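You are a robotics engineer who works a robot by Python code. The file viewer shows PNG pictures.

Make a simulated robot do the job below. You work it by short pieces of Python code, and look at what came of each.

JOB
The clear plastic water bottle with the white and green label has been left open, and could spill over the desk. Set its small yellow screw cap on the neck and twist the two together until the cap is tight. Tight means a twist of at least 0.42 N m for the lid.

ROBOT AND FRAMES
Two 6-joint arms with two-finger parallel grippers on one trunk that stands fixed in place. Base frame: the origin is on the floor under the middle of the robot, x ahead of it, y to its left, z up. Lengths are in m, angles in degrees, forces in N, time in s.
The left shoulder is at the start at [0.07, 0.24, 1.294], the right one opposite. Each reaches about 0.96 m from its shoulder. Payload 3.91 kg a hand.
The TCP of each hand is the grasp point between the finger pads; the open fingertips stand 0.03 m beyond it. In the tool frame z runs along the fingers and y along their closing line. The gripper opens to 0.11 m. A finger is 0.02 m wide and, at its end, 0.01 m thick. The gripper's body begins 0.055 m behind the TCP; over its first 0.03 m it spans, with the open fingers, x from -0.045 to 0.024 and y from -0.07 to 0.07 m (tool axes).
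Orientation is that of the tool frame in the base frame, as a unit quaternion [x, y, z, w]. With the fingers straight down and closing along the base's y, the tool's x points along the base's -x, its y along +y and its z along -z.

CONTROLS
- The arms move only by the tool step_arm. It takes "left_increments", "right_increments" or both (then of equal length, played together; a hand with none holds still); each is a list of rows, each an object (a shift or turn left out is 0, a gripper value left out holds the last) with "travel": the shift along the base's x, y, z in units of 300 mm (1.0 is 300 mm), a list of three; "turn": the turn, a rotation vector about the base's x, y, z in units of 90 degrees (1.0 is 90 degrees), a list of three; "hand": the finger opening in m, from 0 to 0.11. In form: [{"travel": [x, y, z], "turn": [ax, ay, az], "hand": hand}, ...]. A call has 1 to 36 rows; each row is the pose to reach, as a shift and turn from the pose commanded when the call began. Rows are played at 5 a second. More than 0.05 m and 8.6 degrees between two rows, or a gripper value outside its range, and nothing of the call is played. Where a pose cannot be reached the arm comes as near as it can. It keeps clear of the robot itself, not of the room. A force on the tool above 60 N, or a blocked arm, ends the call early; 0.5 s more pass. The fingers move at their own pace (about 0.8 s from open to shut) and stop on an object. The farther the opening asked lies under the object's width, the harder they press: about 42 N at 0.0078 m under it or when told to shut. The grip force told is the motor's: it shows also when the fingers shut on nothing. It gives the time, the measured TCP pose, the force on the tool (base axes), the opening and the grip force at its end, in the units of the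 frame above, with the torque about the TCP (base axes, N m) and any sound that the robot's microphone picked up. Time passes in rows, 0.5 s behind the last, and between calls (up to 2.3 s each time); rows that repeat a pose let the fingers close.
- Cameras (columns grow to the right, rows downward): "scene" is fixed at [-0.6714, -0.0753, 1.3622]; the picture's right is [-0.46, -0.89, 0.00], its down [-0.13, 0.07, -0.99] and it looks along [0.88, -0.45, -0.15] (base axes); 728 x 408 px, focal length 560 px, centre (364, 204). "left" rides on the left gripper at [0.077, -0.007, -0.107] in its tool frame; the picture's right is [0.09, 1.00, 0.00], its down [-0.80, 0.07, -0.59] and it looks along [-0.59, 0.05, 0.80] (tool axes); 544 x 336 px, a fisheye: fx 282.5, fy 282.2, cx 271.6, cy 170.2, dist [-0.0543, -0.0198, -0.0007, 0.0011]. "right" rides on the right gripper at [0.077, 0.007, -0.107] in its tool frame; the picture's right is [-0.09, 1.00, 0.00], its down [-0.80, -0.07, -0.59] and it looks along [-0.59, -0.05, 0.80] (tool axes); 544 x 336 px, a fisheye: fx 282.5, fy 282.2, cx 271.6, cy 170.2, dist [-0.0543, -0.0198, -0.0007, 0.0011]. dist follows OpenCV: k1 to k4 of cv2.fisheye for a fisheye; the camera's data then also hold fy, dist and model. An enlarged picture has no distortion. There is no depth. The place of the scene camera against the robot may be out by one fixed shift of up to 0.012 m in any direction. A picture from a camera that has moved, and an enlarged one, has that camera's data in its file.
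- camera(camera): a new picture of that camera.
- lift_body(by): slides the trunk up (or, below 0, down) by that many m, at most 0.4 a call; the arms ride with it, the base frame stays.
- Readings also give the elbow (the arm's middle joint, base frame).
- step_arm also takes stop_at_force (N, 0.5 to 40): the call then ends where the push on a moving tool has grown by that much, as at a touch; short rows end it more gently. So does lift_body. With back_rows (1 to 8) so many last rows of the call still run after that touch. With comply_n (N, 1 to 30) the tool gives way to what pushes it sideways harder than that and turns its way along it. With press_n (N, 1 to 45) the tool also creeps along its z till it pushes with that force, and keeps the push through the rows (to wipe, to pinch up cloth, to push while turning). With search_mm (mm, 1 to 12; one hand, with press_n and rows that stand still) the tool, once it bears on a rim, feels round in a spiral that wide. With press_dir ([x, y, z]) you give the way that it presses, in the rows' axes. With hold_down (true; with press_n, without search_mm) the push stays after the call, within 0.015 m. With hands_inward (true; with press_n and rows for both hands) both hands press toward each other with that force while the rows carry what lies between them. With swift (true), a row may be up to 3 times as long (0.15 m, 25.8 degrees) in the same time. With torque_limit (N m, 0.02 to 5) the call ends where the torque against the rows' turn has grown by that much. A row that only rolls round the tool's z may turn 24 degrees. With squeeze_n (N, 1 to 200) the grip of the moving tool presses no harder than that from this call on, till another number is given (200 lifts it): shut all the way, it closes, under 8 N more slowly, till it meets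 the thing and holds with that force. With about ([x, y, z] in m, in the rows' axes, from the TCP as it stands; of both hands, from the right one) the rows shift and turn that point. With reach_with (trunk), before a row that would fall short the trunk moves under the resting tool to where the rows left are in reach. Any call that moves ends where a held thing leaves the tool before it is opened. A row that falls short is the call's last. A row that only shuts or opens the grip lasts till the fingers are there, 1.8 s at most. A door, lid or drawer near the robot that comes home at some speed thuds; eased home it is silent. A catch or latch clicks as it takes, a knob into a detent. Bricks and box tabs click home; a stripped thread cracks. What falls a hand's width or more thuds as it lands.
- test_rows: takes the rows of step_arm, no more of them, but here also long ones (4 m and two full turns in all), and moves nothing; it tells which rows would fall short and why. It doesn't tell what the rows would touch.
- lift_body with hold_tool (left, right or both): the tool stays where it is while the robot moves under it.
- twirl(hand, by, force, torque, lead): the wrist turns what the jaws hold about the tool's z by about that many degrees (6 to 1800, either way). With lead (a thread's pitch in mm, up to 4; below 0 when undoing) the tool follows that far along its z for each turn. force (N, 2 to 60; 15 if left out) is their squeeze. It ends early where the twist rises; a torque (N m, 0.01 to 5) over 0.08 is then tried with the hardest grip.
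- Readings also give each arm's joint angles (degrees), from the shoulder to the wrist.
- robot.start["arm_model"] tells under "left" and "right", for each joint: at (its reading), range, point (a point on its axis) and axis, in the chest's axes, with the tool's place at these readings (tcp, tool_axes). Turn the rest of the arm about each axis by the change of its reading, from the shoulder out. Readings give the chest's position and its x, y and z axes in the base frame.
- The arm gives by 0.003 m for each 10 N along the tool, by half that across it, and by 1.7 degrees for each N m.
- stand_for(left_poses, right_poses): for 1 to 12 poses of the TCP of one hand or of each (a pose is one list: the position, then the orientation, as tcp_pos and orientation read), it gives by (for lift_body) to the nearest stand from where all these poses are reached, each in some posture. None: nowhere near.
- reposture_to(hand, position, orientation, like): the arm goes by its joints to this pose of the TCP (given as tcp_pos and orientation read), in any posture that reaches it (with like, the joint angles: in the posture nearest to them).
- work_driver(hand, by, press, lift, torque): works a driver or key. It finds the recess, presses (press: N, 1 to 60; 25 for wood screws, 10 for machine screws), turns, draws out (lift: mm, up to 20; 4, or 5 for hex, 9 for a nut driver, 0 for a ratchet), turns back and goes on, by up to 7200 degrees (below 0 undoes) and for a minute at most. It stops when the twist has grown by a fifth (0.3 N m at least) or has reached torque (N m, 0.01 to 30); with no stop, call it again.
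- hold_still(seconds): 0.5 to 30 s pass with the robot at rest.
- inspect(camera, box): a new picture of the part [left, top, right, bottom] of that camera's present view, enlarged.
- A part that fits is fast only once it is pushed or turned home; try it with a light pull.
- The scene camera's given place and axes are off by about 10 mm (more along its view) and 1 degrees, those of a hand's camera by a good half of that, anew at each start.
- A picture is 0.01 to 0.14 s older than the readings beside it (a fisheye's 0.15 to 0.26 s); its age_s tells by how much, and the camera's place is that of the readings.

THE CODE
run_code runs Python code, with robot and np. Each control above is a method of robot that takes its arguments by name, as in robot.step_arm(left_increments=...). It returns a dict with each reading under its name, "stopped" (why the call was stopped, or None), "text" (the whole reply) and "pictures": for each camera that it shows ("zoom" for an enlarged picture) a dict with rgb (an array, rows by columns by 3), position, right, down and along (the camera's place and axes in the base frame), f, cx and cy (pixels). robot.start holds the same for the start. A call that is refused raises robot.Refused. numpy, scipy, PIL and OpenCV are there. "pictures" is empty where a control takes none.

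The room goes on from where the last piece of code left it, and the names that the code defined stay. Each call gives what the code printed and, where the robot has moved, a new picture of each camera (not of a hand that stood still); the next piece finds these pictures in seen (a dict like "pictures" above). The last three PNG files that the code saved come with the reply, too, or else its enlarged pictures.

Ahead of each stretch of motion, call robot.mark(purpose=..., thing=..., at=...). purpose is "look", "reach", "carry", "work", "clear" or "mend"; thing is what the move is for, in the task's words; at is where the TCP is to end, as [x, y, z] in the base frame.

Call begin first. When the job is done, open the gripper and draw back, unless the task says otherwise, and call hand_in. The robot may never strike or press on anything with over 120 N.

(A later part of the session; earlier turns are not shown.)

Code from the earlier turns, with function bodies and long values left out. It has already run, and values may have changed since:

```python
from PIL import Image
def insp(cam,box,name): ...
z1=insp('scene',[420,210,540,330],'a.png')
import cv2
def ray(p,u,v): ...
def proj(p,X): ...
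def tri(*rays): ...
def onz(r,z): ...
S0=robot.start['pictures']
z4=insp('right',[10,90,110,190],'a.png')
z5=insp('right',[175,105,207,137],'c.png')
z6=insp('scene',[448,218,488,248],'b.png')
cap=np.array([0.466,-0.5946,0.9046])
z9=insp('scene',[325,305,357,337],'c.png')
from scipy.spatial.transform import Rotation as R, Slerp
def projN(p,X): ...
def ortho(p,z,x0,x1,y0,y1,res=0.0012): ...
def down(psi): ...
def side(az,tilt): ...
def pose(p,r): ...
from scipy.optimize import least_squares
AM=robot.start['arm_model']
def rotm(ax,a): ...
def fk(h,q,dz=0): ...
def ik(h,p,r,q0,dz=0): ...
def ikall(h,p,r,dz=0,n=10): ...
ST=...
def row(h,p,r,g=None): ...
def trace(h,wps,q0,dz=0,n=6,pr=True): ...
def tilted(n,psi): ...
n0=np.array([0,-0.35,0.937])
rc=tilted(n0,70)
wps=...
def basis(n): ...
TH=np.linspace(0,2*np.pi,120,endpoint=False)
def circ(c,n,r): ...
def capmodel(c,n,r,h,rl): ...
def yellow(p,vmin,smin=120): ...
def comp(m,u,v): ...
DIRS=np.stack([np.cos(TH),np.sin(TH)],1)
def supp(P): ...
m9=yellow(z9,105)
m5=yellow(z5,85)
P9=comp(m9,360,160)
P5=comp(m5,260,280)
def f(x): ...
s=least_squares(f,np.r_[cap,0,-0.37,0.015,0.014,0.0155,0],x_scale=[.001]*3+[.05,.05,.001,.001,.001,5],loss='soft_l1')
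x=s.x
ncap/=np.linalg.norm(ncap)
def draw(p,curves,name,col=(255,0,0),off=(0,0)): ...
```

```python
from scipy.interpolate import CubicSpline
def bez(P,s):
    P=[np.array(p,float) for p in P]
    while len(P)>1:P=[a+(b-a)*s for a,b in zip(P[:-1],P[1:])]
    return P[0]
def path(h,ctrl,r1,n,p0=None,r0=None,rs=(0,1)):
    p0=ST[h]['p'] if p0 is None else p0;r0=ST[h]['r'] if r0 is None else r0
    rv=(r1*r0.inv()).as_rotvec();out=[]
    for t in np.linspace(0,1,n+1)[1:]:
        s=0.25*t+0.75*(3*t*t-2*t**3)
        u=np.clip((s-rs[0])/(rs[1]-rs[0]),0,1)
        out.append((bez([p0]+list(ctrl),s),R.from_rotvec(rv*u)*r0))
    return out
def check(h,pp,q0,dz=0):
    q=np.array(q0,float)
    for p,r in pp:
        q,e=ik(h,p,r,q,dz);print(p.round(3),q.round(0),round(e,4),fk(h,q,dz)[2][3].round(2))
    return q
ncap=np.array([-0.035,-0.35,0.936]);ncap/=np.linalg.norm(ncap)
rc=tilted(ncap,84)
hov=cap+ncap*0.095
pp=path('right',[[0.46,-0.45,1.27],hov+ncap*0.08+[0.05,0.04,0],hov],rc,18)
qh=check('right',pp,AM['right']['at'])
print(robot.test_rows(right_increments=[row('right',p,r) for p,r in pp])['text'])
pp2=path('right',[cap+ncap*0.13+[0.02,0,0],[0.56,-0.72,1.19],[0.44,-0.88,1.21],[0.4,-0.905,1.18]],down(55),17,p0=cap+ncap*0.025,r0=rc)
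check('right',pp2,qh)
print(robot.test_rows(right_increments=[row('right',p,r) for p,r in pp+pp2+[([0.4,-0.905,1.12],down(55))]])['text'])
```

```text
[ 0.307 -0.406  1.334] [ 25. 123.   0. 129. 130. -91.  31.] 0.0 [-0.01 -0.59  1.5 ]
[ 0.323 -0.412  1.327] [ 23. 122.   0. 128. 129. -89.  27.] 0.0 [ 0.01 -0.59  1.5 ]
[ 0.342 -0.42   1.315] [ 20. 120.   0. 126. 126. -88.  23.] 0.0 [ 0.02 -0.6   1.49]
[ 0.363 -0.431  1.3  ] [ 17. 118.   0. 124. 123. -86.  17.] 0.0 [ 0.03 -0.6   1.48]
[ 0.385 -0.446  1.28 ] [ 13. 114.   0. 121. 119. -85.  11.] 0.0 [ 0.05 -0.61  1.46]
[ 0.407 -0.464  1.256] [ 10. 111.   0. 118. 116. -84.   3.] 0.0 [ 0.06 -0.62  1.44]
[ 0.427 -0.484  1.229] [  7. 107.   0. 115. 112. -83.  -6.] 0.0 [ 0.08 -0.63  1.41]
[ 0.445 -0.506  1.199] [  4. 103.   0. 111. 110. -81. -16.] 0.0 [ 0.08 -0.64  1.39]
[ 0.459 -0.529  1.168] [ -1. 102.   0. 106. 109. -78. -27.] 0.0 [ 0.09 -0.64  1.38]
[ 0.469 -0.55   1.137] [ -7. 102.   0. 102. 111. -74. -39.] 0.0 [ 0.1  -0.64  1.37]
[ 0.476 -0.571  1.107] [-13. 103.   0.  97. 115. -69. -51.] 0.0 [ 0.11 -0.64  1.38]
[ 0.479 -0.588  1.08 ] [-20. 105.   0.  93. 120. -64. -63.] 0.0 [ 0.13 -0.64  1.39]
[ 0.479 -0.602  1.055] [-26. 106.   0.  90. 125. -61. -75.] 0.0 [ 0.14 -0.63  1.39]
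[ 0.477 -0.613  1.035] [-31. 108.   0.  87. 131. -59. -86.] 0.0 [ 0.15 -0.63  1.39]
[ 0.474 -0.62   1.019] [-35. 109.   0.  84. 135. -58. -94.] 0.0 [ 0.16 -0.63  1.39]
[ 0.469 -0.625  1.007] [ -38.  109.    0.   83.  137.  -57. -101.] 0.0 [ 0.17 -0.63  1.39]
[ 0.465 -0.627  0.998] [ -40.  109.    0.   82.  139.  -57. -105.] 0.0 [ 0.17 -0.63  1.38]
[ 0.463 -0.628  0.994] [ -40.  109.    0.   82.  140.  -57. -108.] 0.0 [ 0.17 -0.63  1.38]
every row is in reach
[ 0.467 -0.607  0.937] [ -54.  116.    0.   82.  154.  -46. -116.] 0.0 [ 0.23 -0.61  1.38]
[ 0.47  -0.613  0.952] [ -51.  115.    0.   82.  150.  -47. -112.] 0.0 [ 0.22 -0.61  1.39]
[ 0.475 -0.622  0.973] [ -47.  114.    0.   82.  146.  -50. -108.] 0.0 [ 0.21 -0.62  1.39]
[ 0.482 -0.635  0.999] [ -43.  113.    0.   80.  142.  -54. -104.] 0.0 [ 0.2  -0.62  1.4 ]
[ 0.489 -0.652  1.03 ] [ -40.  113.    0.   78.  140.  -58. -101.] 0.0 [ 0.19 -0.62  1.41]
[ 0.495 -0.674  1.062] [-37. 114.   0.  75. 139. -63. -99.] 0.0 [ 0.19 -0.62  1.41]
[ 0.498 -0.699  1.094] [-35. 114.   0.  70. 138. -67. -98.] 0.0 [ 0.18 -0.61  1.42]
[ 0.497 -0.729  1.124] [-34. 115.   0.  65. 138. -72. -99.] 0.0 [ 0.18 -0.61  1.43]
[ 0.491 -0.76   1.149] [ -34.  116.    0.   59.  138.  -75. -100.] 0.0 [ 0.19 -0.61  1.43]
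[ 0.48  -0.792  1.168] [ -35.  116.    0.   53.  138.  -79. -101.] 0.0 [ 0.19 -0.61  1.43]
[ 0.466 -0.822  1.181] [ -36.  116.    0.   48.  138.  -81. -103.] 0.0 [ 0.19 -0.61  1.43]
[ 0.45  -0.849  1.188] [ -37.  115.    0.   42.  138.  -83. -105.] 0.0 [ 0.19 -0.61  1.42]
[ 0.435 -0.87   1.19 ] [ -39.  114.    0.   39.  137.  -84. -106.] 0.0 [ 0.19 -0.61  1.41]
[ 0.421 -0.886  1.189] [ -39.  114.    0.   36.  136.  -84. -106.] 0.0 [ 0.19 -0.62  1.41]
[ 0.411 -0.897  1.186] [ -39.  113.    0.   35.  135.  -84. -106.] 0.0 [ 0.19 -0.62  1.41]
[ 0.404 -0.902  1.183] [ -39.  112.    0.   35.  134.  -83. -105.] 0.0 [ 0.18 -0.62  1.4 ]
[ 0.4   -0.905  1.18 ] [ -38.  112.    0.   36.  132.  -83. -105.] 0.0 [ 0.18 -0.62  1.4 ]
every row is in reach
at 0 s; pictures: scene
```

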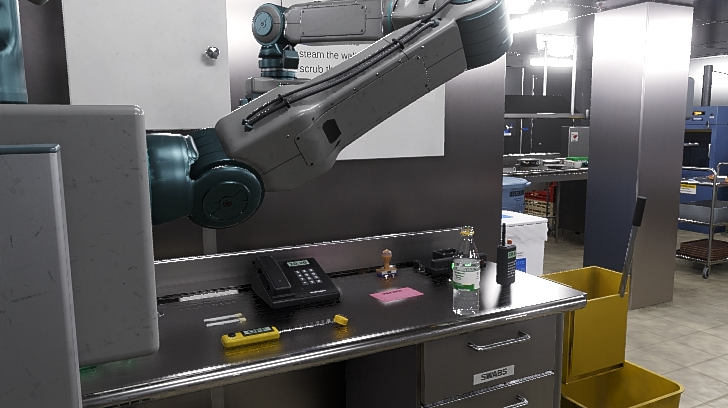

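```python
def zoom(cam,box,name=None):
    z=robot.inspect(camera=cam,box=[int(round(b)) for b in box])['pictures']['zoom']
    if name:Image.fromarray(z['rgb']).save(name)
    return z
fL0=zoom('right',[125,110,195,180]);fR0=zoom('right',[350,95,420,165])
th0=zoom('right',[255,80,325,150]);sw0=zoom('right',[270,140,330,200]);ph0=zoom('right',[175,160,265,240])
bt0=zoom('right',[25,145,55,175]);bb0=zoom('right',[40,100,95,160])
sb0=zoom('scene',[436,220,496,322]);sl0=zoom('scene',[446,255,486,295]);sbase0=zoom('scene',[446,290,486,322])
LOG=[]
def show(r,h='right'):
    print('stopped',r['stopped'])
    print({k:v for k,v in r.items() if k.startswith(h) or k in('clock','chest position') or 'sound' in k})
def go(h,pp,gs=None,**kw):
    if gs is None or np.isscalar(gs):gs=[gs]*len(pp)
    r=robot.step_arm(**{h+'_increments':[row(h,p,q,g) for (p,q),g in zip(pp,gs)]},**kw)
    LOG.append(r)
    if r['stopped'] is None and 'press_n' not in kw and 'comply_n' not in kw:
        ST[h]=dict(p=np.array(pp[-1][0],float),r=pp[-1][1])
    else:
        ST[h]=dict(p=np.array(r[h+'_tcp_pos']),r=R.from_quat(r[h+'_orientation']))
    return r
robot.mark(purpose='reach',thing='small yellow screw cap',at=[float(a) for a in cap+ncap*0.025])
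r1=go('right',pp,list(np.interp(np.arange(18),[2,12],[0.11,0.056])))
print(r1['text']);print(hov,rc.as_quat())
h1=zoom('right',[200,60,340,200],'a.png')
s1=zoom('scene',[305,265,385,335],'b.png')
```

```text
clock: 5.2
left_tcp_pos: [0.4513, 0.3775, 1.2107]
left_orientation: [0.0, 1.0, 0.001, 0.0]
left_force: [-0.3, -0.6, -0.4]
left_ft_torque: [-0.02, -0.02, 0.03]
left_finger_gap: 0.11
left_finger_force: 0.1
left_joint angles: [-14.3, 145.2, 0.0, 120.9, 135.2, -51.6, 21.9]
left_elbow: [0.1746, 0.4755, 1.6131]
right_tcp_pos: [0.4597, -0.6297, 0.9936]
right_orientation: [-0.66, 0.73, 0.122, 0.132]
right_force: [0.5, 0.8, 0.3]
right_ft_torque: [0.0, -0.02, 0.03]
right_finger_gap: 0.0562
right_finger_force: 0.1
right_joint angles: [-38.2, 107.4, 0.0, 82.8, 137.0, -57.9, -106.5]
right_elbow: [0.1585, -0.6292, 1.3781]
right joints allow a turn about the tool's z of: [270.0, -60.0]
trunk travel left (down, up): [-0.789, 0.151]
chest position: [0.0032, -0.0005, 1.2932]
chest axes: [[1.0, 0.0, -0.0021], [0.0, 1.0, 0.0009], [0.0021, -0.0009, 1.0]]
[ 0.4627 -0.6279  0.9935] [-0.6584  0.7312  0.1203  0.1322]
at 5 s; pictures: scene, right, a.png, b.png
```

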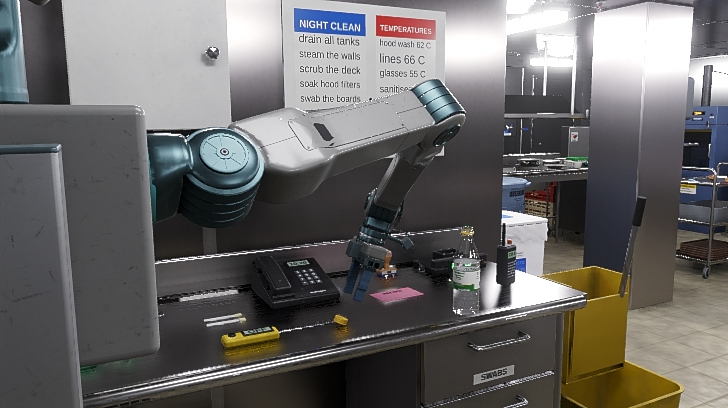

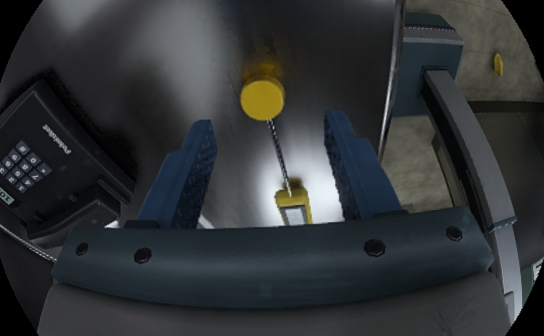

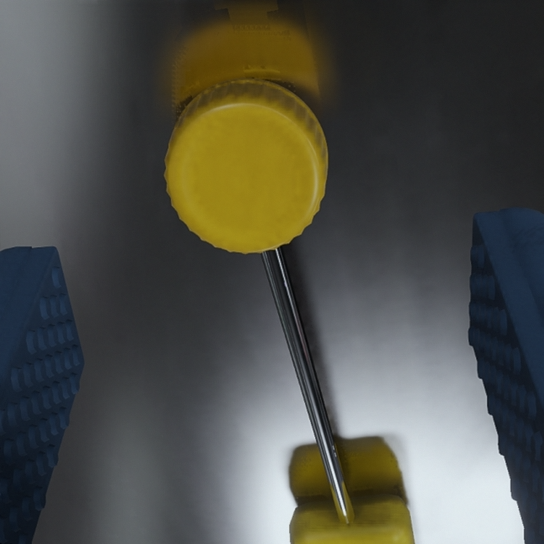

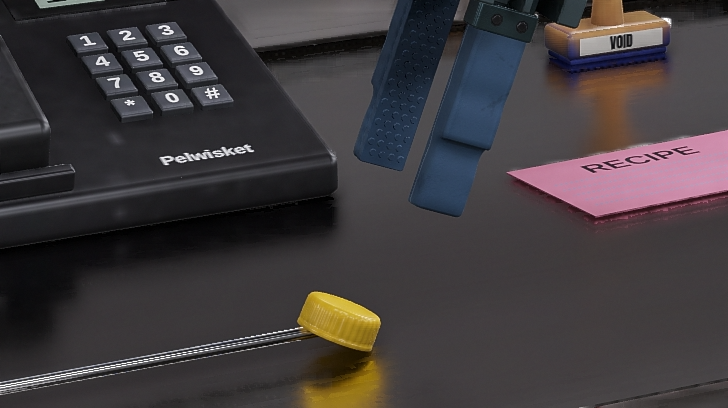

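```python
print(r1['right_tcp_pos'],r1['right_orientation'],{k:v for k,v in h1.items() if k!='rgb'})
R1=seen['right'];S1=seen['scene']
fL1=zoom('right',[170,105,240,175]);fR1=zoom('right',[300,95,370,165])
c1=zoom('right',[232,68,294,130])
sf1=zoom('scene',[335,275,375,305],'c.png')
def sbs(ps,name): Image.fromarray(np.hstack([p['rgb'] if isinstance(p,dict) else p for p in ps])).save(name)
def br(p,g=0.6): return (255*(p['rgb']/255.)**g).astype(np.uint8)
sbs([br(fL0),br(fR0)],'a.png');sbs([br(fL1),br(fR1)],'b.png')
th1=zoom('right',[262,175,322,235]);ph1=zoom('right',[0,110,90,215])
```

```text
[0.4597, -0.6297, 0.9936] [-0.66, 0.73, 0.122, 0.132] {'position': array([ 0.4442, -0.7356,  1.0675]), 'right': array([-0.9827,  0.1824,  0.035 ]), 'down': array([0.1281, 0.5298, 0.8383]), 'along': array([ 0.1344,  0.8282, -0.544 ]), 'f': 1003.4, 'cx': 278.4, 'cy': 432.0, 'age_s': 0.163}
at 5 s; pictures: c.png, a.png, b.png
```

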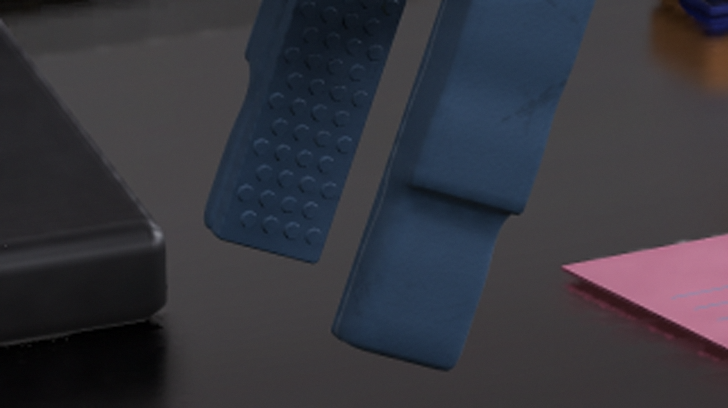

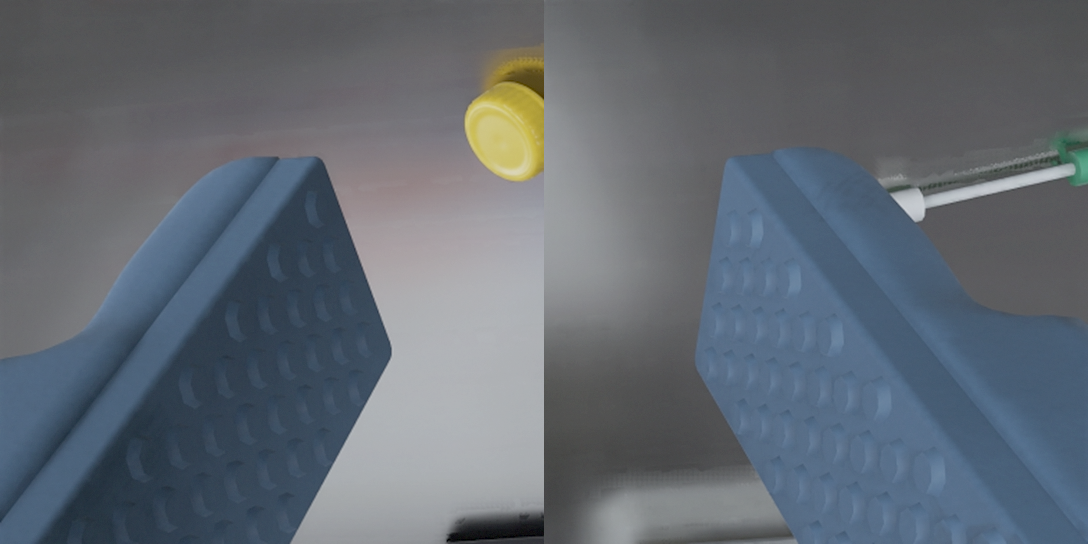

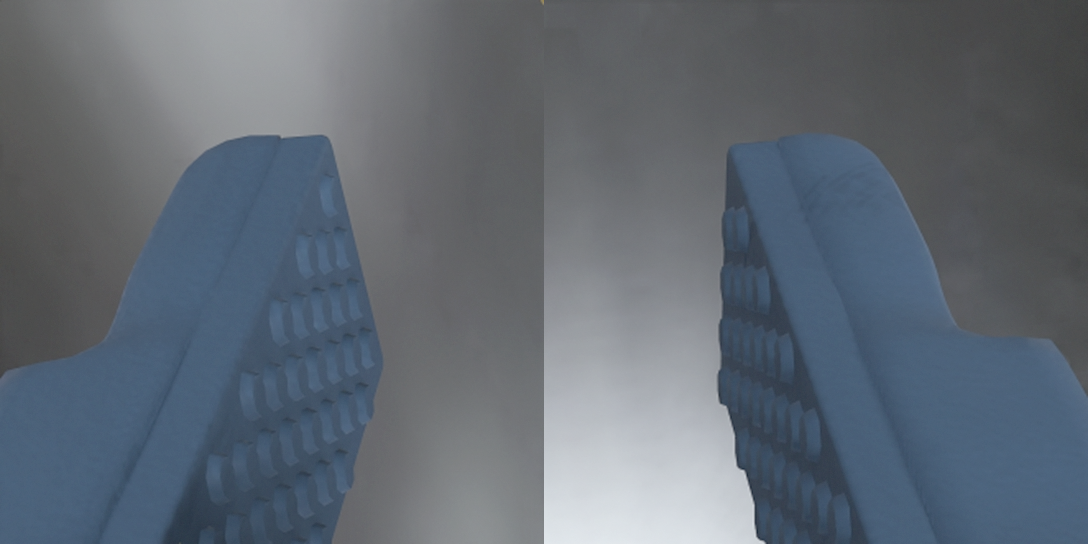

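```python
sbs([br(ph0),br(ph1)],'a.png');sbs([br(th0,0.8),br(th1,0.8)],'b.png');sbs([br(c1,0.7)],'c.png')
```

```text
at 5 s; pictures: a.png, b.png, c.png
```

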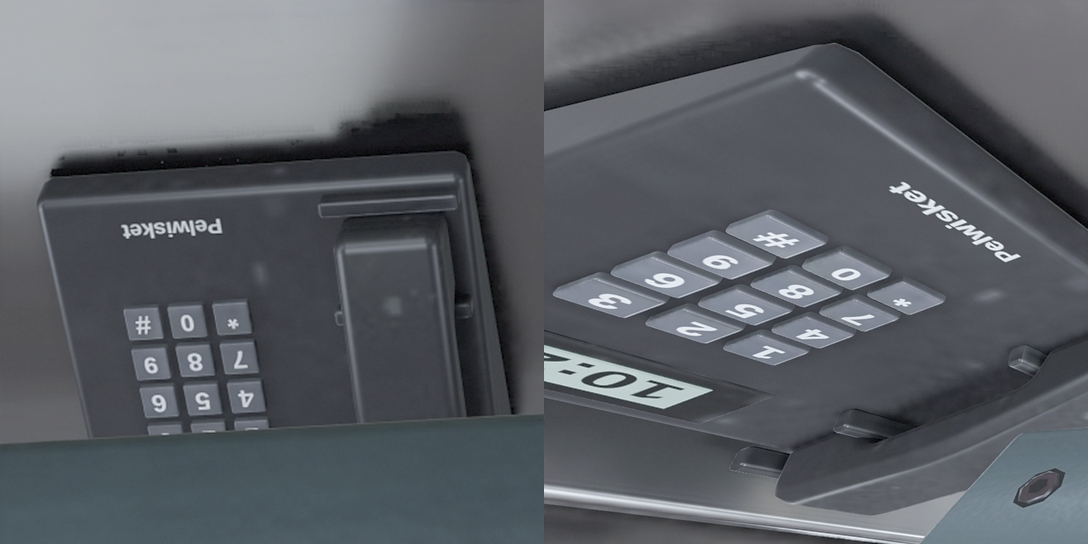

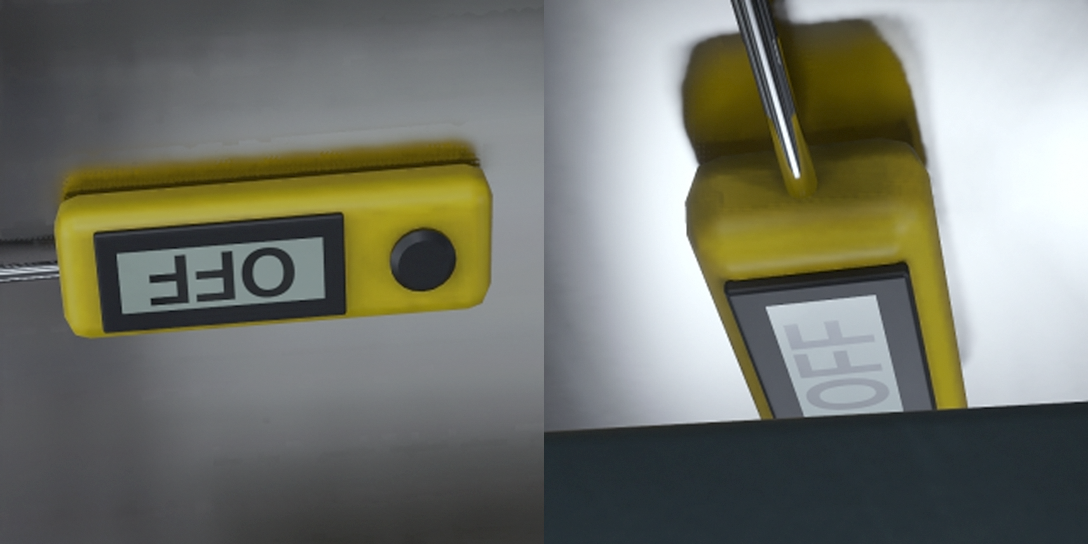

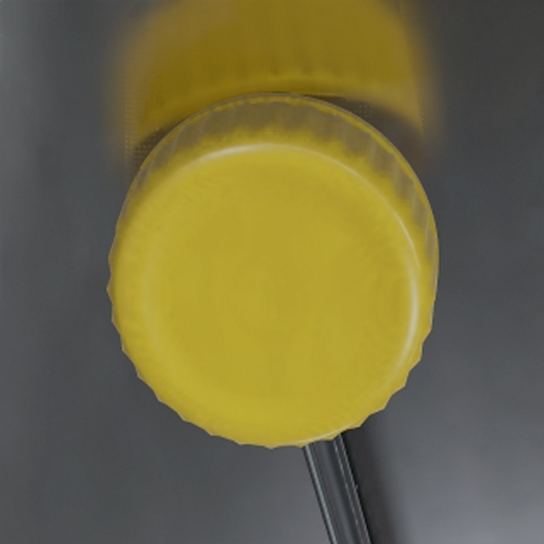

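```python
def corr(p,c):
    A=np.stack([p['right'],p['down'],p['along']],1);B=A@R.from_rotvec(c[3:6]).as_matrix()
    q=dict(p);q['position']=p['position']+A@c[:3];q['right'],q['down'],q['along']=B.T;return q
def isscene(p): return p['position'][0]<-0.5
# tool frame from the hand camera's nominal pose (finer digits than the quaternion)
A0=np.stack([S0['right'][k] for k in('right','down','along')],1)
A1=np.stack([R1[k] for k in('right','down','along')],1)
T0=R.from_quat(robot.start['right_orientation']).as_matrix();T1=R.from_quat(r1['right_orientation']).as_matrix()
MR=R.from_matrix([T0.T@A0,T1.T@A1]).mean().as_matrix()
def toolR(p): return R.from_matrix(np.stack([p[k] for k in('right','down','along')],1)@MR.T).as_matrix()
F0=(np.array(robot.start['right_tcp_pos']),toolR(S0['right']),0.1099);F1=(np.array(r1['right_tcp_pos']),toolR(R1),0.0562)
FO=[(fL0,F0,1,-1,(321,156),3),(fL0,F0,-1,-1,(393,353),3),(fR0,F0,1,1,(183,156),3),(fR0,F0,-1,1,(150,364),3),
    (fL1,F1,1,-1,(329,134),3),(fL1,F1,-1,-1,(384,364),3),(fR1,F1,1,1,(184,143),3),
    (sf1,F1,-1,-1,(218,238),3),(sf1,F1,1,-1,(317,264),3),(sf1,F1,-1,1,(331,333),4)]
PO={'#':[(ph0,143,325),(ph1,232,240),(s1,212,94)],'*':[(ph0,232,324),(ph1,358,303),(s1,130,104)],
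    '6':[(ph0,160,404),(ph1,121,281),(s1,181,51)],'8':[(ph0,195,362),(ph1,252,291),(s1,156,77)],'0':[(ph0,187,323),(ph1,302,275),(s1,172,99)],
    'd1':[(th0,117,253),(th1,333,295)],'d2':[(th0,122,314),(th1,222,307)],
    'top':[(z6,353,122),(z4,247,353)],'ant':[(z1,445,45),(z4,175,469)],'knob':[(z1,465,103),(z4,210,437)]}
C1=np.array([(280,92),(255,93),(230,98),(210,106),(190,118),(168,135),(150,156),(136,178),(125,202),(113,250),(107,290),(122,349),(157,399),(210,435),(270,447),(330,439),(385,408),(421,358),(437,296),(439,255),(436,228),(430,205),(417,177),(400,153),(382,134),(360,117),(340,106),(320,99)],float)
C9=np.array([(268,193),(272,183),(292,138),(299,130),(310,127),(335,131),(370,142),(405,157),(435,175),(448,186),(451,196),(449,207),(433,252),(429,259),(410,258),(380,250),(345,238),(310,223),(283,208),(271,199)],float)
C5=np.array([(221,262),(223,245),(232,232),(250,219),(270,212),(292,216),(313,231),(329,252),(337,275),(336,295),(326,310),(302,324),(285,330),(265,327),(245,313),(230,293),(223,277)],float)
SO=[(c1,C1,3),(z9,C9,2),(z5,C5,2)]
def BA(PO,FO,SO):
    names=list(PO);P0=[tri(*[ray(p,u,v) for p,u,v in PO[k]])[0] for k in names]
    def f(x,pr=False):
        ch,cs=x[:6],x[6:12];w,zt,dg=x[12:15];cp=x[15:23];P=x[23:].reshape(-1,3)
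        C=lambda p:corr(p,cs if isscene(p) else ch)
        res=[ch[:3]/0.004,ch[3:]/0.008,cs[:3]/[0.01,0.01,0.015],cs[3:]/0.014,[(w-0.01)/0.001,(zt-0.03)/0.001,dg/0.0005]]
        for p,F,sx,sy,uv,sg in FO:
            e=projN(C(p),F[0]+F[1]@[sx*w,sy*(F[2]/2+dg),zt])-uv;res.append(e/sg)
            if pr:print('f',e.round(1),end=' ')
        for k,X in zip(names,P):
            for p,u,v in PO[k]:
                e=projN(C(p),X)-[u,v];res.append(e/2)
                if pr:print(k,e.round(1),end=' ')
        M=np.vstack(capmodel(cp[:3],[cp[3],cp[4],1],*cp[5:8]))
        for p,Cc,sg in SO:
            e=(supp(projN(C(p),M))-supp(Cc))[::6];res.append(e/sg)
            if pr:print('\nsil',e.round(0))
        return np.concatenate(res)
    x0=np.r_[np.zeros(12),0.01,0.03,0,cap,-0.04,-0.37,0.0155,0.013,0.0158,np.ravel(P0)]
    s=least_squares(f,x0,x_scale=0.002,loss='soft_l1',diff_step=None);f(s.x,True)
    sd=np.sqrt(np.diag(np.linalg.inv(s.jac.T@s.jac)))
    x=s.x;print('hand',x[:6],'scene',x[6:12],'finger',x[12:15]);print('cap',x[15:23],sd[15:23])
    pts={k:x[23+3*i:26+3*i] for i,k in enumerate(names)}
    for i,k in enumerate(names):print(k,pts[k],sd[23+3*i:26+3*i])
    return x,pts
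X,pts=BA(PO,FO,SO)
CC=lambda p:corr(p,X[6:12] if isscene(p) else X[:6])
cp=X[15:23];nn=np.array([cp[3],cp[4],1]);nn/=np.linalg.norm(nn)
print('in tool',F1[1].T@(cp[:3]-F1[0]),F1[1].T@nn)
for p,nm in((c1,'a.png'),(z9,'b.png'),(z5,'c.png')):draw(CC(p),capmodel(cp[:3],nn,*cp[5:8])[::2],nm)
```

```text
f [-3.1 41.2] f [-5.6 23.7] f [-8.4 34.2] f [-4.7 16. ] f [ 2.8 -4.9] f [  2.4 -16.1] f [ 68.7 -15.2] f [2.  1.3] f [-0.1  0.2] f [16.2  8.7] # [-0.1  0. ] # [-0.   0.1] # [0.  0.2] * [ 0.4 -0.6] * [-0.2 -0.4] * [-0.2 -0.8] 6 [-0.5 -0.6] 6 [-0.3  0.6] 6 [-0.7  0.8] 8 [ 0.  -0.1] 8 [-0.3  0.9] 8 [0.3 1.2] 0 [-0.   0.1] 0 [ 0.2 -0.5] 0 [-0.2 -0.5] d1 [0.3 1.5] d1 [ 0.7 -0.4] d2 [0.2 1.8] d2 [ 0.7 -0.4] top [-0.2  0.3] top [-1.1  0.5] ant [ 0.6 -0.9] ant [ 0.7 -0.4] knob [ 0.4 -0.6] knob [ 0.6 -0.3] 
sil [-1.  0.  1. -2. -2. -1. -2. -0.  0. -1. -2. -0.  1.  1. -1. -1. -1. -0.  1. -1.]

sil [ 1.  0.  0. -0. -0.  0.  0. -1. -0.  0.  0.  1.  2.  1.  1. -1. -1. -0.  0.  1.]

sil [ 0.  0.  1. -0.  2.  0. -1. -0.  0.  0.  1.  0.  1. -1.  2.  1. -0.  0. -0.  0.]
hand [ 0.0009 -0.0017  0.005  -0.0145 -0.0039  0.0034] scene [ 0.0027  0.0008 -0.0109  0.007  -0.0032  0.0156] finger [0.0096 0.0298 0.0041]
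cap [ 0.4714 -0.5927  0.9117 -0.019  -0.4639  0.0158  0.0128  0.0162] [0.0003 0.0006 0.001  0.0203 0.0207 0.0002 0.0004 0.0002]
# [ 0.714  -0.6384  0.9395] [0.0015 0.0011 0.0013]
* [ 0.7155 -0.5976  0.9406] [0.0015 0.001  0.0014]
6 [ 0.7534 -0.6385  0.9509] [0.0017 0.0012 0.0014]
8 [ 0.7336 -0.6181  0.9454] [0.0016 0.0011 0.0014]
0 [ 0.7136 -0.6179  0.9404] [0.0015 0.0011 0.0013]
d1 [ 0.4622 -0.4206  0.9252] [0.0005 0.0008 0.0013]
d2 [ 0.4807 -0.421   0.9253] [0.0005 0.0008 0.0012]
top [ 0.4005 -0.9027  1.1142] [0.0028 0.0034 0.0022]
ant [ 0.5414 -1.1406  1.0809] [0.0047 0.0065 0.0039]
knob [ 0.5465 -1.168   1.0271] [0.0048 0.0065 0.0042]
in tool [-0.0066 -0.0082  0.09  ] [ 0.0725 -0.0217 -0.9971]
at 5 s; pictures: a.png, b.png, c.png
```

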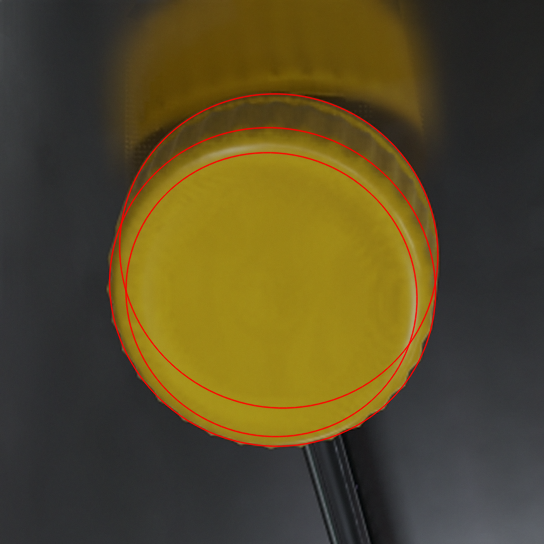

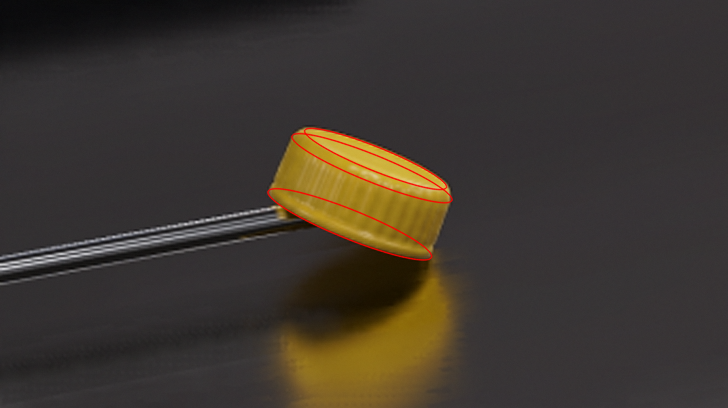

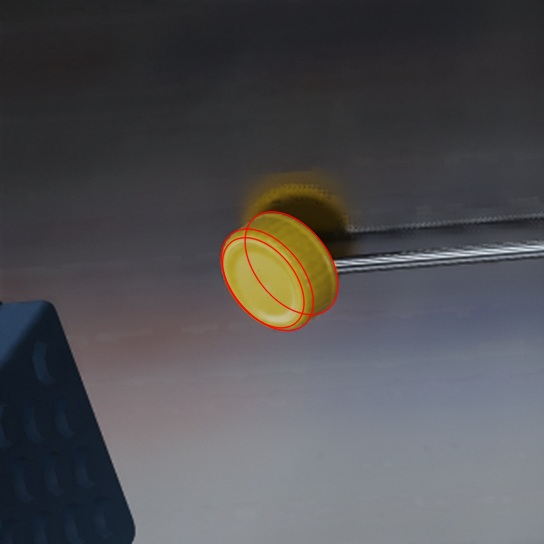

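```python
def BA(PO,FO,SO,pr=True):
    names=list(PO);P0=[tri(*[ray(p,u,v) for p,u,v in PO[k]])[0] for k in names]
    gaps=sorted({o[1][2] for o in FO});ng=len(gaps);o0=21+4*ng
    def f(x,pr=False):
        ch,cs=x[:6],x[6:12];w=x[12];cp=x[13:21];G=x[21:o0].reshape(-1,4);P=x[o0:].reshape(-1,3)
        C=lambda p:corr(p,cs if isscene(p) else ch)
        res=[ch[:3]/0.004,ch[3:]/0.008,cs[:3]/[0.01,0.01,0.015],cs[3:]/0.014,[(w-0.01)/0.002],(G/[0.002,0.003,0.01,0.01]).ravel()]
        for p,F,sx,sy,uv,sg in FO:
            g=G[gaps.index(F[2])]
            e=projN(C(p),F[0]+F[1]@[sx*w+g[0],g[1]+sy*(F[2]/2+g[3]),0.03+g[2]])-uv;res.append(e/sg)
            if pr:print('f',e.round(1),end=' ')
        for k,X in zip(names,P):
            for p,u,v in PO[k]:
                e=projN(C(p),X)-[u,v];res.append(e/1.5)
                if pr:print(k,e.round(1),end=' ')
        M=np.vstack(capmodel(cp[:3],[cp[3],cp[4],1],*cp[5:8]))
        for p,Cc,sg in SO:
            e=(supp(projN(C(p),M))-supp(Cc))[::6];res.append(e/sg)
            if pr:print('\nsil',e.round(0))
        return np.concatenate(res)
    x0=np.r_[np.zeros(12),0.01,cap,-0.04,-0.37,0.0155,0.013,0.0158,np.zeros(4*ng),np.ravel(P0)]
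    s=least_squares(f,x0,x_scale=0.002,loss='soft_l1');f(s.x,pr)
    sd=np.sqrt(np.diag(np.linalg.inv(s.jac.T@s.jac)))
    x=s.x;print('hand',x[:6],sd[:6],'\nscene',x[6:12],sd[6:12],'\nfinger',x[12],gaps,x[21:o0].reshape(-1,4),sd[21:o0]);print('cap',x[13:21],sd[13:21])
    pts={k:x[o0+3*i:o0+3+3*i] for i,k in enumerate(names)}
    for i,k in enumerate(names):print(k,pts[k],sd[o0+3*i:o0+3+3*i])
    return x,pts
X,pts=BA(PO,FO,SO)
cp=X[13:21];nn=np.array([cp[3],cp[4],1]);nn/=np.linalg.norm(nn)
print('in tool',F1[1].T@(cp[:3]-F1[0]),F1[1].T@nn)
for p,nm in((c1,'a.png'),(z9,'b.png')):draw(CC(p),capmodel(cp[:3],nn,*cp[5:8])[::2],nm)
g1=zoom('scene',[320,195,430,335]);sbs([br(g1,0.7)],'c.png')
```

```text
f [-0.4  0.6] f [ 0.5 -0.2] f [-0.3  0.4] f [ 0.2 -0.7] f [-0.6 -0.2] f [0.6 0.1] f [ 0.1 -0. ] f [-0.8 -0.1] f [0.9 0.8] f [ 0.6 -0.8] # [-0.   0.1] # [ 0.1 -0. ] # [0. 0.] * [ 0.4 -0.6] * [-0.1 -0.5] * [-0.1 -1.1] 6 [-0.6 -0.1] 6 [-0.1  0.2] 6 [-0.6  0.4] 8 [0.1 0.2] 8 [-0.1  0.6] 8 [0.4 0.9] 0 [0.  0.1] 0 [ 0.2 -0.6] 0 [-0.1 -0.8] d1 [0.1 0.3] d1 [ 0.1 -0.1] d2 [0.1 0.4] d2 [ 0.2 -0.1] top [-0.1  0.2] top [-0.6  0.3] ant [ 0.2 -0.3] ant [ 0.2 -0.1] knob [ 0. -0.] knob [ 0. -0.] 
sil [-1. -0.  1. -1. -1. -0. -1.  1.  1. -0. -2. -0.  1.  1. -1. -1. -1. -0.  1.  0.]

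sil [-0. -1.  0. -0. -0.  1.  1. -0. -1. -0. -0.  0.  1.  0.  1. -1. -1.  0.  0.  1.]

sil [ 0. -0.  1. -1.  1. -0. -1. -0.  0.  0.  1. -0.  0. -1.  1.  0. -0.  0. -0. -0.]
hand [ 0.0016  0.0018  0.0089 -0.0081 -0.005  -0.0028] [0.0016 0.0029 0.0037 0.0028 0.0034 0.0018] 
scene [ 0.0034  0.002   0.0038  0.0084 -0.007   0.0067] [0.0039 0.0054 0.0058 0.0033 0.003  0.0042] 
finger 0.009849791704454441 [0.0562, 0.1099] [[-0.0035 -0.0023 -0.0023  0.0011]
 [ 0.0008  0.0011 -0.0029  0.0017]] [0.0012 0.0013 0.0041 0.0003 0.0015 0.0012 0.0047 0.0012]
cap [ 0.4714 -0.5914  0.9151 -0.0123 -0.4548  0.0154  0.0128  0.0159] [0.0011 0.0015 0.004  0.0199 0.0197 0.0002 0.0004 0.0002]
# [ 0.7105 -0.6348  0.9426] [0.0024 0.0019 0.0041]
* [ 0.712  -0.5945  0.9434] [0.0023 0.0018 0.0041]
6 [ 0.7495 -0.6347  0.9539] [0.0026 0.002  0.0041]
8 [ 0.7298 -0.6147  0.9483] [0.0024 0.0019 0.0041]
0 [ 0.7101 -0.6146  0.9434] [0.0023 0.0019 0.0041]
d1 [ 0.462  -0.4211  0.926 ] [0.0008 0.0011 0.004 ]
d2 [ 0.4803 -0.4214  0.9262] [0.0009 0.0012 0.004 ]
top [ 0.4033 -0.8964  1.1177] [0.0021 0.0035 0.0045]
ant [ 0.5427 -1.1298  1.0861] [0.0035 0.006  0.0053]
knob [ 0.5474 -1.1569  1.0334] [0.0036 0.0061 0.0054]
in tool [-0.009  -0.008   0.0873] [ 0.0645 -0.027  -0.9976]
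at 5 s; pictures: a.png, b.png, c.png
```

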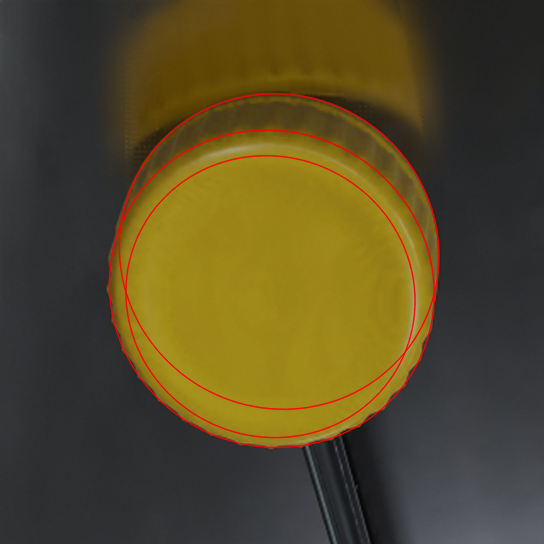

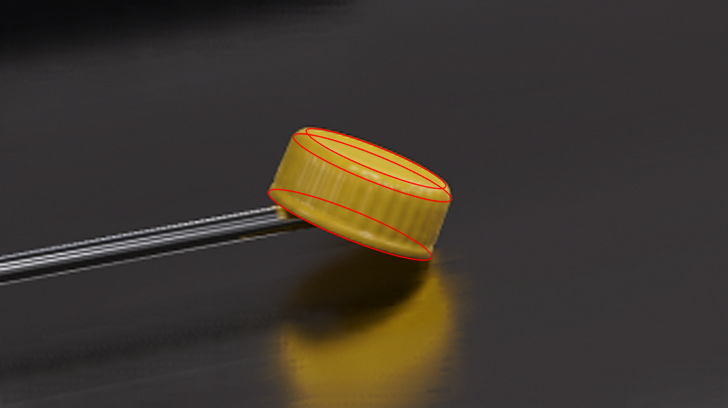

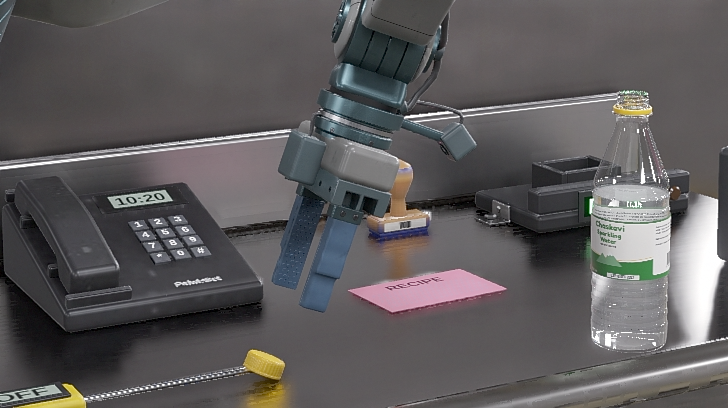

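```python
TC=np.array([0.077,0.007,-0.107])
def TF(p,g): T=toolR(p);return (p['position']-T@TC,T,g)
F0=TF(S0['right'],0.1099);F1=TF(R1,0.0562);print(F0[0],F1[0],F1[0]-F0[0],hov-robot.start['right_tcp_pos'],(R.from_matrix(F1[1])*rc.inv()).as_rotvec(degrees=True))
FO=[(fL0,F0,1,-1,(321,156),3),(fL0,F0,-1,-1,(393,353),3),(fR0,F0,1,1,(183,156),3),(fR0,F0,-1,1,(150,364),3),
    (fL1,F1,1,-1,(329,134),3),(fL1,F1,-1,-1,(384,364),3),(fR1,F1,1,1,(184,143),3),
    (sf1,F1,-1,-1,(218,238),2),(sf1,F1,1,-1,(317,264),2),(sf1,F1,-1,1,(331,333),3)]
def BA(PO,FO,SO,pr=True):
    names=list(PO);P0=[tri(*[ray(p,u,v) for p,u,v in PO[k]])[0] for k in names];o0=25
    def f(x,pr=False):
        ch,cs=x[:6],x[6:12];w=x[12];cp=x[13:21];g=x[21:25];P=x[o0:].reshape(-1,3)
        C=lambda p:corr(p,cs if isscene(p) else ch)
        res=[ch[:3]/[0.004,0.004,0.007],ch[3:]/0.008,cs[:3]/[0.01,0.01,0.015],cs[3:]/0.014,[(w-0.01)/0.002],g/[0.0004,0.0004,0.0007,0.002]]
        for p,F,sx,sy,uv,sg in FO:
            e=projN(C(p),F[0]+F[1]@[sx*w+g[0],g[1]+sy*(F[2]/2+g[3]),0.03+g[2]])-uv;res.append(e/sg)
            if pr:print('f',e.round(1),end=' ')
        for k,X in zip(names,P):
            for p,u,v in PO[k]:
                e=projN(C(p),X)-[u,v];res.append(e/1.5)
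                if pr:print(k,e.round(1),end=' ')
        M=np.vstack(capmodel(cp[:3],[cp[3],cp[4],1],*cp[5:8]))
        for p,Cc,sg in SO:
            e=(supp(projN(C(p),M))-supp(Cc))[::6];res.append(e/sg)
        return np.concatenate(res)
    x0=np.r_[np.zeros(12),0.01,cap,-0.04,-0.37,0.0155,0.013,0.0158,np.zeros(4),np.ravel(P0)]
    s=least_squares(f,x0,x_scale=0.002,loss='soft_l1');f(s.x,pr)
    sd=np.sqrt(np.diag(np.linalg.inv(s.jac.T@s.jac)))
    x=s.x;print('\nhand',x[:6],sd[:6],'\nscene',x[6:12],sd[6:12],'\nfinger',x[12],x[21:o0]);print('cap',x[13:21],sd[13:21])
    pts={k:x[o0+3*i:o0+3+3*i] for i,k in enumerate(names)}
    for i,k in enumerate(names):print(k,pts[k],sd[o0+3*i:o0+3+3*i])
    return x,pts
X,pts=BA(PO,FO,SO)
cp=X[13:21];nn=np.array([cp[3],cp[4],1]);nn/=np.linalg.norm(nn)
print('in tool',F1[1].T@(cp[:3]-F1[0]),F1[1].T@nn,nn)
sc=zoom('scene',[331,311,351,329]);sbs([br(sc,0.8)],'a.png')
sth=zoom('scene',[215,310,355,360],'b.png')
print(tri(ray(CC(th1),258,188),ray(CC(th0),58,271)))
```

```text
[ 0.2962 -0.4014  1.3395] [ 0.4619 -0.627   0.9946] [ 0.1657 -0.2256 -0.3449] [ 0.1651 -0.2249 -0.3452] [0.1209 0.1035 0.2154]
f [ 1.  -0.9] f [ 1.7 -1.1] f [-1.2  0.5] f [-0.8 -0.2] f [-2. -0.] f [-1.   0.3] f [1.7 0.8] f [-0.  -0.2] f [0.9 0.3] f [ 0.6 -1. ] # [ 0.1 -0.2] # [-0.1  0.1] # [-0.1 -0. ] * [ 0.5 -0.8] * [-0.2 -0.4] * [-0.1 -1. ] 6 [-0.5 -0.4] 6 [-0.2  0.3] 6 [-0.7  0.4] 8 [ 0.1 -0.1] 8 [-0.2  0.7] 8 [0.3 1. ] 0 [ 0.1 -0.1] 0 [ 0.1 -0.5] 0 [-0.2 -0.7] d1 [0.1 0.3] d1 [ 0.1 -0.1] d2 [0.  0.3] d2 [ 0.1 -0.1] top [-0.2  0.3] top [-1.1  0.4] ant [ 0.3 -0.5] ant [ 0.3 -0.2] knob [ 0.2 -0.2] knob [ 0.2 -0.1] 
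hand [ 0.0022  0.0002  0.012  -0.007  -0.0053 -0.0039] [0.0006 0.0006 0.001  0.0011 0.0014 0.0016] 
scene [ 0.0042  0.0027  0.0053  0.0069 -0.0078  0.0076] [0.0032 0.0044 0.004  0.0031 0.0024 0.0038] 
finger 0.009752660896041328 [-0.0002  0.0001 -0.      0.0009]
cap [ 0.4709 -0.5906  0.9129 -0.0109 -0.4586  0.0154  0.0129  0.0158] [0.0004 0.0005 0.0007 0.0197 0.0195 0.0001 0.0004 0.0001]
# [ 0.7089 -0.6334  0.9404] [0.0012 0.0008 0.001 ]
* [ 0.7104 -0.5933  0.9411] [0.0011 0.0008 0.001 ]
6 [ 0.7477 -0.6333  0.9516] [0.0013 0.0008 0.001 ]
8 [ 0.7282 -0.6134  0.946 ] [0.0012 0.0008 0.001 ]
0 [ 0.7086 -0.6133  0.9411] [0.0011 0.0008 0.001 ]
d1 [ 0.4616 -0.4208  0.9232] [0.0003 0.0005 0.0008]
d2 [ 0.4798 -0.4211  0.9235] [0.0003 0.0006 0.0008]
top [ 0.4039 -0.896   1.1147] [0.0019 0.0027 0.0015]
ant [ 0.5435 -1.1294  1.0827] [0.0033 0.005  0.0028]
knob [ 0.5481 -1.1564  1.03  ] [0.0034 0.0051 0.003 ]
in tool [-0.0058 -0.0056  0.0895] [ 0.0674 -0.0286 -0.9973] [-0.0099 -0.4168  0.9089]
(array([ 0.4709, -0.4384,  0.9115]), [np.float64(3.641001939208866e-05), np.float64(3.6410019392117834e-05)])
at 5 s; pictures: a.png, b.png
```

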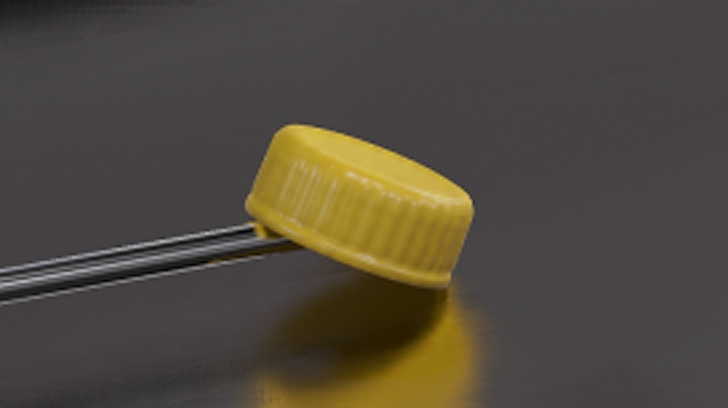

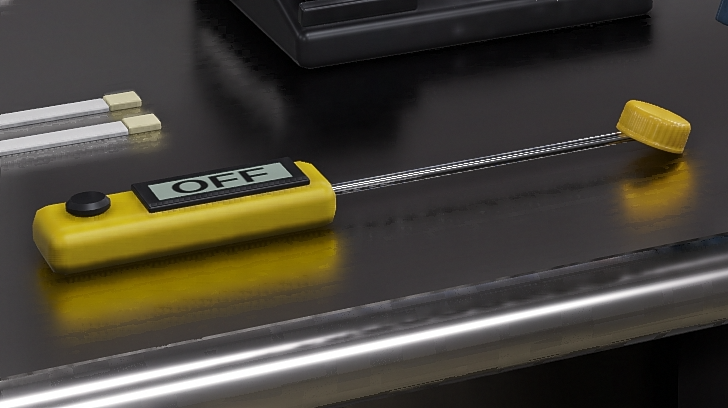

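```python
ST['right']['p']=F1[0].copy()
capc=cp[:3].copy();ncap=np.array([-0.008,-0.405,0.914]);ncap/=np.linalg.norm(ncap)
rg=tilted(ncap,88);pg=capc+ncap*0.0255
pp=path('right',[pg+ncap*0.04,pg+ncap*0.02,pg],rg,7)
robot.mark(purpose='reach',thing='small yellow screw cap',at=[float(a) for a in pg])
r2=go('right',pp,list(np.linspace(0.056,0.044,7)));show(r2)
h2=zoom('right',[205,85,345,195]);s2=zoom('scene',[323,300,363,335]);sbs([br(h2,0.7)],'a.png');sbs([br(s2,0.8)],'b.png')
F2=TF(h2,r2['right_finger_gap']);print(F2[0],pg,F2[1].T@(capc-F2[0]),F2[1].T@ncap)
draw(CC(h2),capmodel(capc,ncap,*cp[5:8])[::2],'c.png')
```

```text
stopped None
{'clock': 7.6, 'right_tcp_pos': [0.469, -0.602, 0.9373], 'right_orientation': [-0.68, 0.703, 0.146, 0.146], 'right_force': [-0.4, 0.2, -0.6], 'right_ft_torque': [-0.02, 0.01, -0.01], 'right_finger_gap': 0.0431, 'right_finger_force': 0.1, 'right_joint angles': [-56.2, 117.4, 0.0, 79.8, 160.2, -49.7, -125.1], 'right_elbow': [0.2406, -0.602, 1.3821], "right joints allow a turn about the tool's z of": [290.0, -40.0], 'chest position': [0.0036, -0.0004, 1.2932]}
[ 0.4698 -0.6     0.9377] [ 0.4707 -0.601   0.9362] [ 0.0016 -0.001   0.0264] [-0.0039  0.0029 -1.    ]
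at 8 s; pictures: scene, right, a.png, b.png, c.png
```

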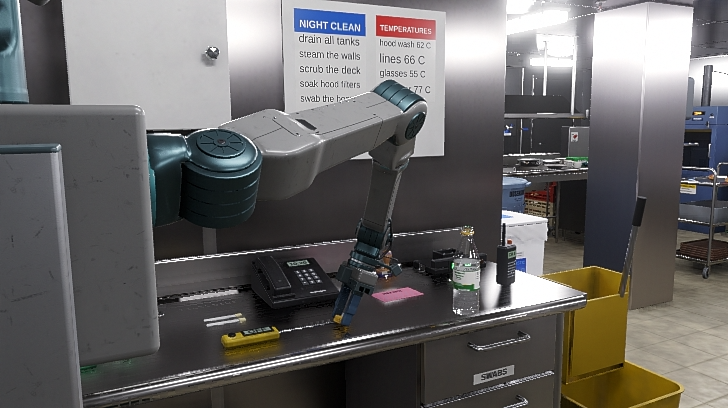

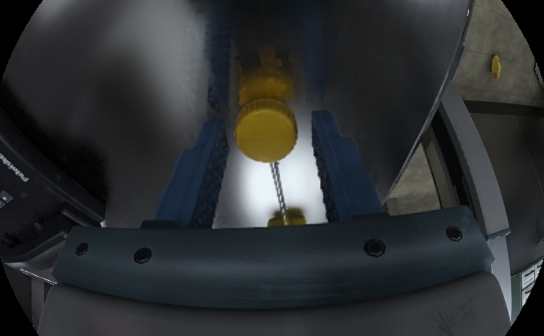

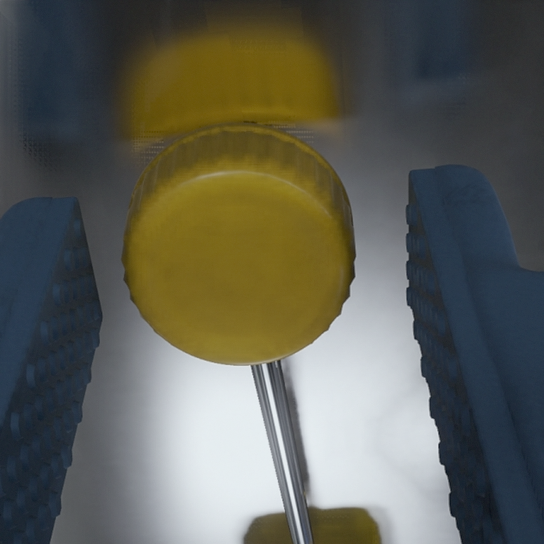

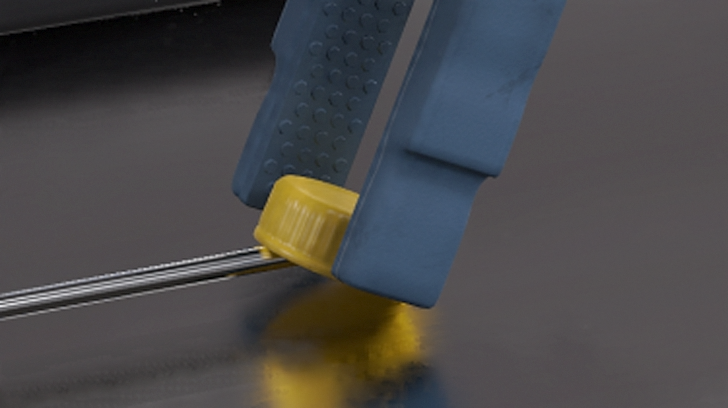

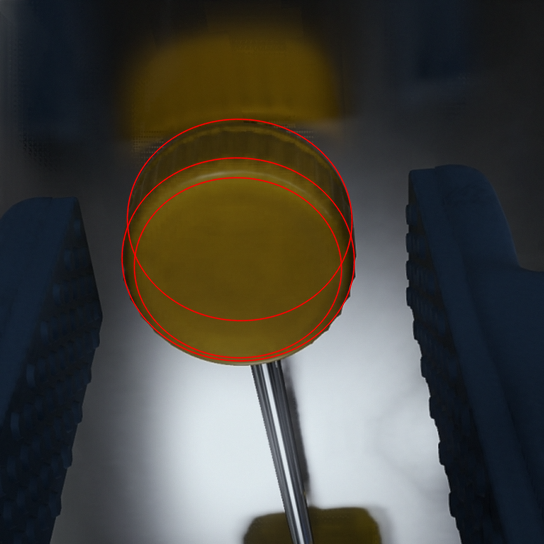

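```python
def fcorner(F,sx,sy): return F[0]+F[1]@[sx*X[12],sy*(F[2]/2+X[24]),0.03]
e1=projN(CC(s2),fcorner(F2,-1,-1))-[246,204];e2=projN(CC(s2),fcorner(F2,-1,1))-[331,274];print(e1,e2,s2['f'])
C2=np.array([(240,125),(210,128),(185,137),(160,153),(142,175),(131,200),(122,260),(125,285),(136,309),(155,333),(180,351),(210,362),(245,365),(280,359),(310,343),(335,318),(350,292),(356,260),(352,210),(342,183),(325,160),(300,140),(272,128)],float)
def f(x):
    M=np.vstack(capmodel(x,ncap,*cp[5:8]))
    return np.r_[(supp(projN(CC(h2),M))-supp(C2))[::6]/3,(projN(CC(s2),x)-projN(CC(s2),capc)-(e1+e2)/2)/1]
s=least_squares(f,capc,x_scale=.001);print(s.x,s.fun.round(1),F2[1].T@(s.x-F2[0]))
off2=F2[1].T@(s.x-F2[0])
```

```text
[-2.2871 -0.7953] [-1.6979 -2.3827] 6533.7
[ 0.4709 -0.5902  0.9132] [-0.5  0.1  0.5  0.5  0.3  0.4  0.4  0.4  0.2 -0.2 -0.2  0.1  0.3  0.3  0.5  0.5  0.   0.3  0.4 -0.  -0.2  0.2] [ 0.001  -0.0009  0.0263]
at 8 s; pictures: none, as the robot has not moved
```

```python
p=ST['right']['p']+F2[1]@(off2-[0,0,0.0255])
r3=go('right',[(p,rg),(p,rg)],[None,0.0],squeeze_n=20);show(r3)
h3=zoom('right',[205,85,345,195]);s3=zoom('scene',[323,300,363,335]);sbs([br(h3,0.7)],'a.png');sbs([br(s3,0.8)],'b.png')
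F3=TF(h3,r3['right_finger_gap']);print(F3[0],p)
```

```text
stopped None
{'clock': 9.5, 'right_tcp_pos': [0.4697, -0.6033, 0.9367], 'right_orientation': [-0.679, 0.703, 0.148, 0.147], 'right_force': [0.3, 0.5, -0.6], 'right_ft_torque': [0.04, 0.02, 0.0], 'right_finger_gap': 0.0309, 'right_finger_force': 20.6, 'right_joint angles': [-56.8, 117.8, 0.0, 79.3, 161.2, -49.9, -125.8], 'right_elbow': [0.2413, -0.6015, 1.3792], "right joints allow a turn about the tool's z of": [290.0, -40.0], 'chest position': [0.0036, -0.0004, 1.2932]}
[ 0.471  -0.6022  0.9354] [ 0.4716 -0.6016  0.935 ]
at 10 s; pictures: scene, right, a.png, b.png
```

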